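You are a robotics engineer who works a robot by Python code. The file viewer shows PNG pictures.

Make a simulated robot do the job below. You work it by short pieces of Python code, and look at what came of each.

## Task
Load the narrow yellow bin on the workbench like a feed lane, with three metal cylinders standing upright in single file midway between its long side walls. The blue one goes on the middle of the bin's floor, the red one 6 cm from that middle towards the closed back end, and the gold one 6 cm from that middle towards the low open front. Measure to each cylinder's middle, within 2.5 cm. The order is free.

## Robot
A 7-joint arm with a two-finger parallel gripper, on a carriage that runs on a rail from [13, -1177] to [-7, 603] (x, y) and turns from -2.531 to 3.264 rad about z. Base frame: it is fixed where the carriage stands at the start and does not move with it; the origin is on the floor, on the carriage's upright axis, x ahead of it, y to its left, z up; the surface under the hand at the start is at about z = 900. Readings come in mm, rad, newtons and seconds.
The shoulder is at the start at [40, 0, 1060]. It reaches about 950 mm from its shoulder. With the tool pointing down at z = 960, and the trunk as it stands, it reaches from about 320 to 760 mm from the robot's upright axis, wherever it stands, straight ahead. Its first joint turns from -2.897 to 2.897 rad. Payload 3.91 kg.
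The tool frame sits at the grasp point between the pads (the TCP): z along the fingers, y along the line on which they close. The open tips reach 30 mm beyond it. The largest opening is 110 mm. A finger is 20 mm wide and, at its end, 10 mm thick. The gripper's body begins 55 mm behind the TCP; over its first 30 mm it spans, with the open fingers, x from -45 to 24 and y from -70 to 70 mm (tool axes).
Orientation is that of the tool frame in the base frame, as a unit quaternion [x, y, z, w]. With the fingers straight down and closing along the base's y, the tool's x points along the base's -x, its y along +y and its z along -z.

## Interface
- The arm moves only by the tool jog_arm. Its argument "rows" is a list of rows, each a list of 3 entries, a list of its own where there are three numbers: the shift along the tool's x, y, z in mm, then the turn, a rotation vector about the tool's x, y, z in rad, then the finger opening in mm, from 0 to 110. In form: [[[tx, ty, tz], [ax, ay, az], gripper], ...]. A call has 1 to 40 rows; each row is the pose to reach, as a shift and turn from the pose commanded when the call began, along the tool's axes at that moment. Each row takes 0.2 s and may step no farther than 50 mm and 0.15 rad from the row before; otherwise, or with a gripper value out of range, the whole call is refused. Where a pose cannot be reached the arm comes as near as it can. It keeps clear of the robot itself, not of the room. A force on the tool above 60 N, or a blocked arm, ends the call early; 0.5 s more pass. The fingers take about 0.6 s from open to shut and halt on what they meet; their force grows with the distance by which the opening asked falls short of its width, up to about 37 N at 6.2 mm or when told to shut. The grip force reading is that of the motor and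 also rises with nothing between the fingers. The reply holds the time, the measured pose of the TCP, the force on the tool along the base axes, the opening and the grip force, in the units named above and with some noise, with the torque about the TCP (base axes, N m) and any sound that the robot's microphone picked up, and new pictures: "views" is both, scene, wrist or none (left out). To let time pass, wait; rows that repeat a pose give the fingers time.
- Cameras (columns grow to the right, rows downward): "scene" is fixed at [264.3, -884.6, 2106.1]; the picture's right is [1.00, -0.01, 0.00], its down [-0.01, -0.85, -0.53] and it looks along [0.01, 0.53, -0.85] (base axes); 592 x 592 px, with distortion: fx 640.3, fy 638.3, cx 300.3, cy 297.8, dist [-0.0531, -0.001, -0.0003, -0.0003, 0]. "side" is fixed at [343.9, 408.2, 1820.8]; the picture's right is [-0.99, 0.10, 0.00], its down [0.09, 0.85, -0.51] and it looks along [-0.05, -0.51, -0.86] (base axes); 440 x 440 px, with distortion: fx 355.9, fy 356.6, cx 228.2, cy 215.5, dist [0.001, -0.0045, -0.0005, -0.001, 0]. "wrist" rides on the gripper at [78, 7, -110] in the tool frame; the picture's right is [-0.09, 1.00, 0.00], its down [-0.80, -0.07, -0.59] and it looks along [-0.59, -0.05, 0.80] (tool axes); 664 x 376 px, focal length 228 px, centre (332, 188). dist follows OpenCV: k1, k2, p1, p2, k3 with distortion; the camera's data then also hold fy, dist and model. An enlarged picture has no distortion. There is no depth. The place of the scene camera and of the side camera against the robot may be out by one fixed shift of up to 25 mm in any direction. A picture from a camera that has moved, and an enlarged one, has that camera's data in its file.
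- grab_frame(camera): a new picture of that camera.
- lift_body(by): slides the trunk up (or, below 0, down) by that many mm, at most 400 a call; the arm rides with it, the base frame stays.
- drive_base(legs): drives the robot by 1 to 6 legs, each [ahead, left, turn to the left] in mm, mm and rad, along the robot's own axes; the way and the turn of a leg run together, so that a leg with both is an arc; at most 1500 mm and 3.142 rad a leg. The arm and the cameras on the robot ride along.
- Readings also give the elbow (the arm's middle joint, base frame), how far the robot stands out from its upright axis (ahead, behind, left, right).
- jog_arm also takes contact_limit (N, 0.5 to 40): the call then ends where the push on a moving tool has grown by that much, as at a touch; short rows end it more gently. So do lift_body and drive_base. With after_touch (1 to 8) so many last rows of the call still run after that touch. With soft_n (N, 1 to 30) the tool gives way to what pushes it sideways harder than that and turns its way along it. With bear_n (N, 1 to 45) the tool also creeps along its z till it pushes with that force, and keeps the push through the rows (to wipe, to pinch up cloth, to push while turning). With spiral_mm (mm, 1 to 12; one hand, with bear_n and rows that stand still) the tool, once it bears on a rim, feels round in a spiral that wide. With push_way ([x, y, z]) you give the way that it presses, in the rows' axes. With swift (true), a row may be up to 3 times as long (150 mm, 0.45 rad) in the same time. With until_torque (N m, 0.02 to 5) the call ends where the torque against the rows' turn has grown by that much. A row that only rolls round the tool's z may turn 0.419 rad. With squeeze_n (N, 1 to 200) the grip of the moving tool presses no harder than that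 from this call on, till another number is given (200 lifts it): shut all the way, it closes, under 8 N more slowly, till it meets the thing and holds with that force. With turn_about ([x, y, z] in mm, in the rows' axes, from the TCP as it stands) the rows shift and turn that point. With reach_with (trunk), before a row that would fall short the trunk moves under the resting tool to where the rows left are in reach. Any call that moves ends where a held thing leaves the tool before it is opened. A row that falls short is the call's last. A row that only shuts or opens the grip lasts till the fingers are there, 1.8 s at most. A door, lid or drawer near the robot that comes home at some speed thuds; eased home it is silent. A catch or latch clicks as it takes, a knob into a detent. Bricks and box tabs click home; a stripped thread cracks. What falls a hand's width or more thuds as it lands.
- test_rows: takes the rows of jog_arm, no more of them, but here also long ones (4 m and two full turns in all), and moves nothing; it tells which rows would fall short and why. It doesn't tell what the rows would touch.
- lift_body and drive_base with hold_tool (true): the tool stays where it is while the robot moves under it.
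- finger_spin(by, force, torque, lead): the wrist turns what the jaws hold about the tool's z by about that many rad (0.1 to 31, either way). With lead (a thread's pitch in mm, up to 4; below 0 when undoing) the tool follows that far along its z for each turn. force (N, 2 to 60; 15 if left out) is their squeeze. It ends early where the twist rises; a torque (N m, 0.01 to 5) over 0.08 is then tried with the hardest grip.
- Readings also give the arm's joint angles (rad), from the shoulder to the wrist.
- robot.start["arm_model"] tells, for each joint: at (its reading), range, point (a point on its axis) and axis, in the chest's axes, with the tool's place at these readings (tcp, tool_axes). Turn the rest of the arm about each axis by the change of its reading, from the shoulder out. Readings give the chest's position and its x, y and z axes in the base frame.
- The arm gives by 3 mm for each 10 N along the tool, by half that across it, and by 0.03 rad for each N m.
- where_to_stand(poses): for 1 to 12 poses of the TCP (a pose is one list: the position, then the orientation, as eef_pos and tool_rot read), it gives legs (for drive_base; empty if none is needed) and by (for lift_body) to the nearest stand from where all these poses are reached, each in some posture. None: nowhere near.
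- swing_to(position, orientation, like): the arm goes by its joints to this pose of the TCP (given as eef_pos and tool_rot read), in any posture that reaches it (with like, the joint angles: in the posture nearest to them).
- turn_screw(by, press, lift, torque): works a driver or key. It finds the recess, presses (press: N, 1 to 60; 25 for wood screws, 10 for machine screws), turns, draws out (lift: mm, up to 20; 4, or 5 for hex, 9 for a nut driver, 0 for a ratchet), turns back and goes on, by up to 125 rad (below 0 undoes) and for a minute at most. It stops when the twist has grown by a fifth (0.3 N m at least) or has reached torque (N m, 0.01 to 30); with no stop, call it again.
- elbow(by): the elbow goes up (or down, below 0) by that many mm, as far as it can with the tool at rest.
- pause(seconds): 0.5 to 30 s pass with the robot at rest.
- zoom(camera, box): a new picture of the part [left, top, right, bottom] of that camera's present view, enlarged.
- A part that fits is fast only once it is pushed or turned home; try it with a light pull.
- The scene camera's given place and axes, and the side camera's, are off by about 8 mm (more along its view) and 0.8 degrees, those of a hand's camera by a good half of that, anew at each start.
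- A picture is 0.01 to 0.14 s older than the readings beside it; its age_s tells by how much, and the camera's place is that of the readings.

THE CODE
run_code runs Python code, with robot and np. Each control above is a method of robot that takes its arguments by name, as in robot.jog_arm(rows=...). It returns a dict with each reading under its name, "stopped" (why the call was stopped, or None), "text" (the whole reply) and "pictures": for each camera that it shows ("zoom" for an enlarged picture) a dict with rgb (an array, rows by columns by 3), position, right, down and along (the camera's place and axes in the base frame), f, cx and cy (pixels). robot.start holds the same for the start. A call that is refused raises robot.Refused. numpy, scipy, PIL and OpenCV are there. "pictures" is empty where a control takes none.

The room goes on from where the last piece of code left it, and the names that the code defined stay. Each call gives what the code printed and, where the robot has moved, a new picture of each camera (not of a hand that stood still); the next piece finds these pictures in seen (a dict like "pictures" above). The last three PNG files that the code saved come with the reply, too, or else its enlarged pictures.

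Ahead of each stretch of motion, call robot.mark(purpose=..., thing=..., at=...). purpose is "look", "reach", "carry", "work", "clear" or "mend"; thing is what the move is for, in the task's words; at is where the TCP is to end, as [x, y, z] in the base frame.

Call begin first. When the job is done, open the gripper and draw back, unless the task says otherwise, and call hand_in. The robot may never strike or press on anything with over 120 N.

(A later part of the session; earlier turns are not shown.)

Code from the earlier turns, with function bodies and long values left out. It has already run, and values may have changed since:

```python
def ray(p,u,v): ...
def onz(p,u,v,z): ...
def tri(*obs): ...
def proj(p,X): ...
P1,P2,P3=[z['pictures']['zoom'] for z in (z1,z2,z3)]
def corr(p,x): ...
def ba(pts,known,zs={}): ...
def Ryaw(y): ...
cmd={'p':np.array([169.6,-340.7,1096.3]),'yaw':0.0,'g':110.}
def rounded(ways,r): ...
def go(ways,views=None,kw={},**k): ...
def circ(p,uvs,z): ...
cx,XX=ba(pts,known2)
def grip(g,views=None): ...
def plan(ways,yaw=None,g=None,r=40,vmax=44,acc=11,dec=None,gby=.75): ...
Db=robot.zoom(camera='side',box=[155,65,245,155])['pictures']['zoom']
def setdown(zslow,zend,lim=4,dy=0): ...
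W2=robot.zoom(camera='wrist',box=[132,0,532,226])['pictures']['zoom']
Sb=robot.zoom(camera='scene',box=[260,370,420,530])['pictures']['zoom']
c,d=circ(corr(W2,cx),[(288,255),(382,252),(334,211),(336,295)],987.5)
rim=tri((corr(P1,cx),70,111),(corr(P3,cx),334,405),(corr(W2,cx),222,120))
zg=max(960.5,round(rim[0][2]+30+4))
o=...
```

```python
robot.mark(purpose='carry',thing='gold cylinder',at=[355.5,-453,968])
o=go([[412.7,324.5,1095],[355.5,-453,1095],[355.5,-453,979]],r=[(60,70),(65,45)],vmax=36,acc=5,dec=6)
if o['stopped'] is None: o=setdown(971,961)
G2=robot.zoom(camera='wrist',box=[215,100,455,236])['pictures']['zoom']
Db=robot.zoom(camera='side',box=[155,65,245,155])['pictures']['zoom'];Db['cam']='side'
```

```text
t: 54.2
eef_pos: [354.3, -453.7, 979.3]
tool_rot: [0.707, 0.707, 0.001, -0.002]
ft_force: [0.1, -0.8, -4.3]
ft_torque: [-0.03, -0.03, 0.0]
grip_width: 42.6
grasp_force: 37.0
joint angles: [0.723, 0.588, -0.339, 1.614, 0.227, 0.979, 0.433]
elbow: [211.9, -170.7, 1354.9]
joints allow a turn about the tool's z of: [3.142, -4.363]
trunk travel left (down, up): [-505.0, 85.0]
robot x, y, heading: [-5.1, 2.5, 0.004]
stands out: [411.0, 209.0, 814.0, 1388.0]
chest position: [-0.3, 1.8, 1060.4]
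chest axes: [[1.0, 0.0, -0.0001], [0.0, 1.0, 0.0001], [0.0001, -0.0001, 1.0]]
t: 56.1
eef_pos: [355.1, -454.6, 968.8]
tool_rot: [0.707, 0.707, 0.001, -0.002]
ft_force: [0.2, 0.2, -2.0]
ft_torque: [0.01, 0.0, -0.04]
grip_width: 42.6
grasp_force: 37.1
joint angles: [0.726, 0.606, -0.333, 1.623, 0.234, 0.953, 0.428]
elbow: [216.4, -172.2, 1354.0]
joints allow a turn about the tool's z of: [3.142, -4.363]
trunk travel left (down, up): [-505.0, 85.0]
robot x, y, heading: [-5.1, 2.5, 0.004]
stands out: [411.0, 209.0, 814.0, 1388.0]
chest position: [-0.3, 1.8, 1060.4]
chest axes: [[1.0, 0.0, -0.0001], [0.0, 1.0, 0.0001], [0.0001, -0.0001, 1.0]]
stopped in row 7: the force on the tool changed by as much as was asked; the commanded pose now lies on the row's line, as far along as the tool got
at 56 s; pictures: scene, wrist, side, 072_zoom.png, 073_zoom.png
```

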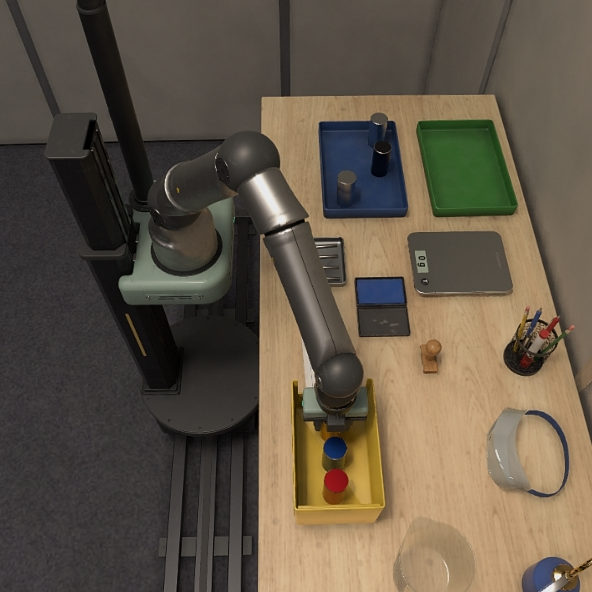

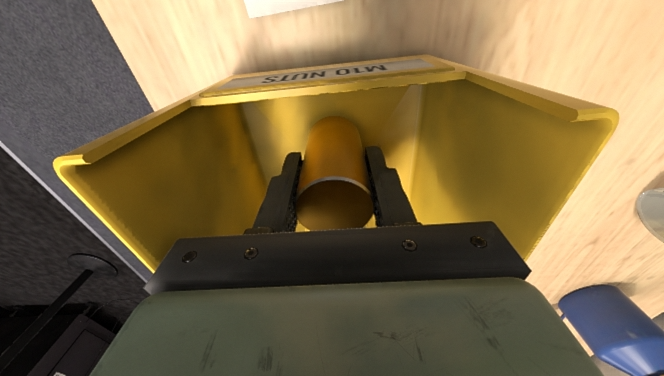

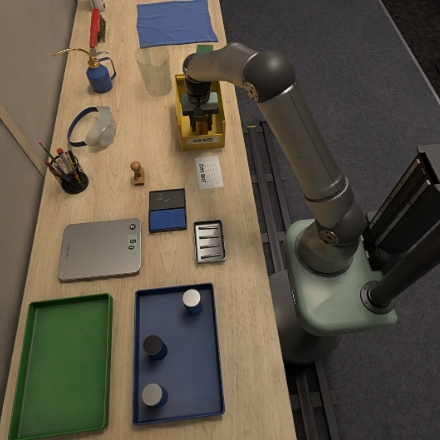

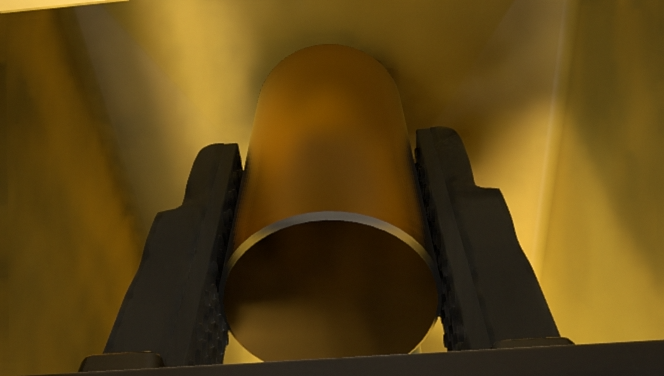

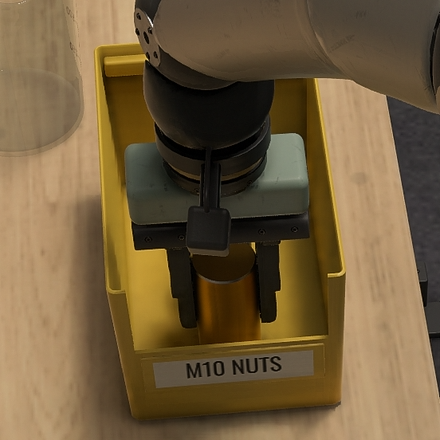

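```python
robot.mark(purpose='clear',thing='gold cylinder',at=[340,-380,1140])
o=grip(66)
o=go([[355.5,-453,1100],[340,-380,1140]],r=[(40,40)],vmax=36,acc=10,dec=9)
Sb=robot.zoom(camera='scene',box=[260,370,420,530])['pictures']['zoom'];Sb['cam']='scene'
Db=robot.zoom(camera='side',box=[155,65,245,155])['pictures']['zoom'];Db['cam']='side'
A1=robot.zoom(camera='scene',box=[305,100,425,220])['pictures']['zoom'];A1['cam']='scene'
```

```text
t: 56.6
eef_pos: [355.1, -454.7, 968.9]
tool_rot: [0.707, 0.707, 0.001, -0.001]
ft_force: [0.3, 0.0, 0.0]
mean force: [-0.44, 0.26, -0.63]
ft_torque: [-0.03, 0.0, 0.0]
grip_width: 66.5
grasp_force: 0.1
joint angles: [0.726, 0.607, -0.333, 1.621, 0.234, 0.953, 0.428]
elbow: [217.4, -173.8, 1353.9]
joints allow a turn about the tool's z of: [3.142, -4.363]
trunk travel left (down, up): [-505.0, 85.0]
robot x, y, heading: [-5.1, 2.5, 0.004]
stands out: [411.0, 209.0, 814.0, 1388.0]
chest position: [-0.4, 1.9, 1060.5]
chest axes: [[1.0, 0.0, 0.0], [0.0, 1.0, 0.0], [0.0, 0.0, 1.0]]
t: 58.9
eef_pos: [337.9, -380.1, 1137.9]
tool_rot: [0.707, 0.707, 0.0, -0.001]
ft_force: [0.1, 0.6, 0.1]
ft_torque: [0.01, 0.0, -0.03]
grip_width: 66.5
grasp_force: 0.1
joint angles: [0.593, 0.26, -0.38, 1.639, 0.103, 1.264, 0.574]
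elbow: [142.3, -85.9, 1418.2]
joints allow a turn about the tool's z of: [3.142, -3.665]
trunk travel left (down, up): [-505.0, 85.0]
robot x, y, heading: [-5.1, 2.5, 0.004]
stands out: [394.0, 209.0, 814.0, 1388.0]
chest position: [-0.4, 1.9, 1060.4]
chest axes: [[1.0, 0.0, 0.0], [0.0, 1.0, 0.0], [0.0, 0.0, 1.0]]
at 59 s; pictures: scene, wrist, side, 077_zoom.png, 078_zoom.png, 079_zoom.png
```

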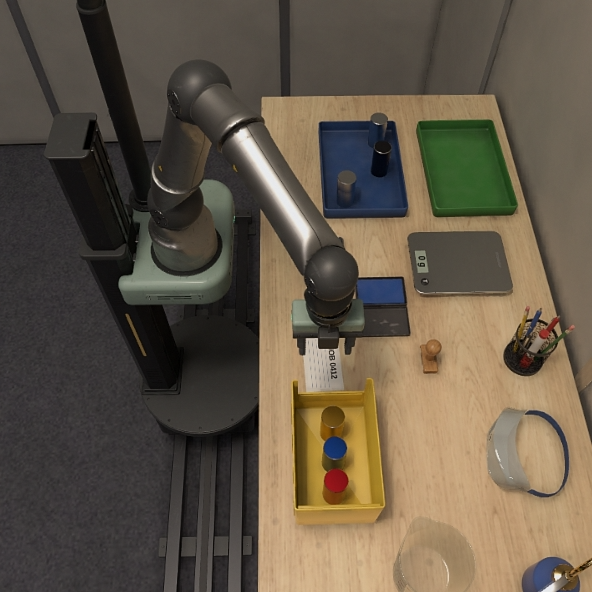

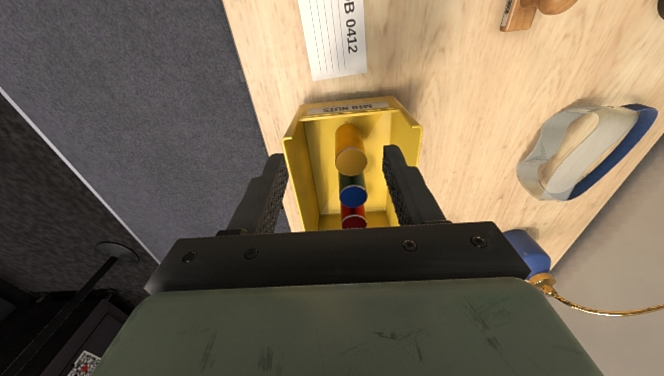

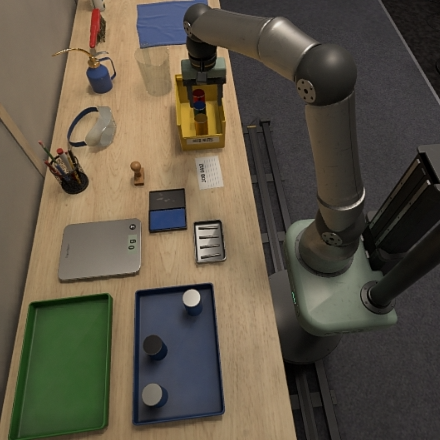

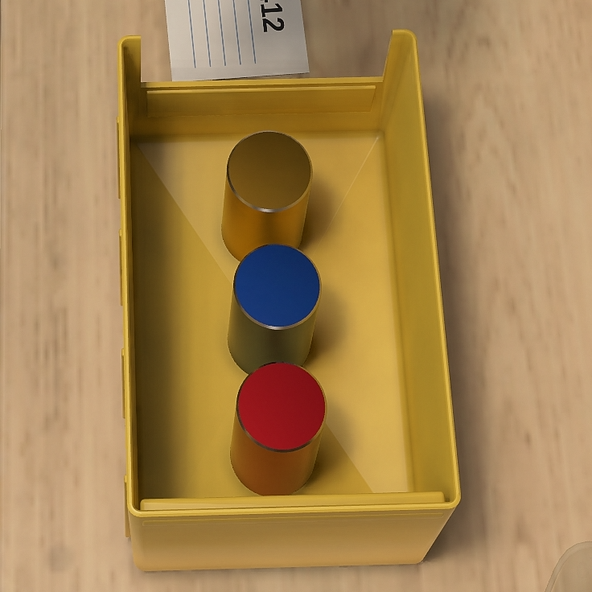

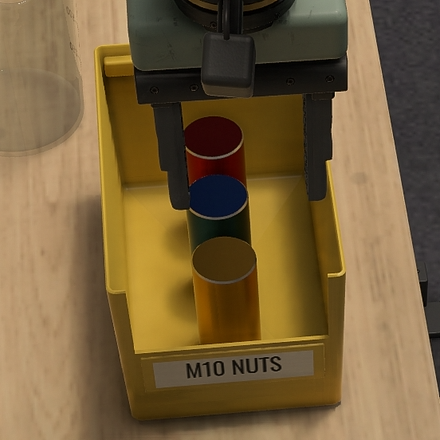

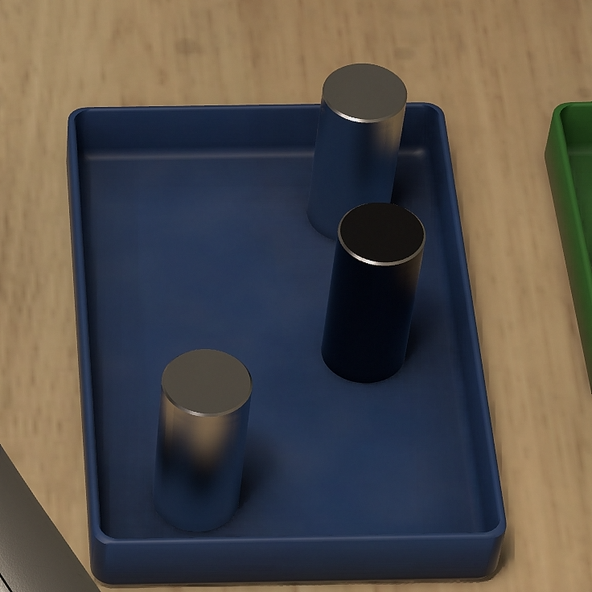

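```python
mid=np.mean([XX[k] for k in('BL','BR','FL','FR')],0)[:2]
ax=(XX['FL']+XX['FR']-XX['BL']-XX['BR'])[:2];ax/=np.linalg.norm(ax);sd=np.array([ax[1],-ax[0]])
for k,(a,b) in {'red':((281,407),(213,138)),'blue':((277,287),(217.5,197)),'gold':((269.5,171.5),(224,260))}.items():
    X,e=tri((corr(Sb,cx),*a),(corr(Db,cx),*b));print(k,X,e,'along',round((X[:2]-mid)@ax,1),'across',round((X[:2]-mid)@sd,1))
```

```text
red [ 354.7 -572.9  984.9] [0.1, 0.1] along -60.1 across -1.3
blue [ 355.3 -514.3  985.2] [0.3, 0.3] along -1.5 across -0.1
gold [ 354.5 -454.8  985.6] [0.2, 0.2] along 58.1 across -0.5
at 59 s; pictures: none, as the robot has not moved
```

Request:
hand_in()

```text
Handed in.
```

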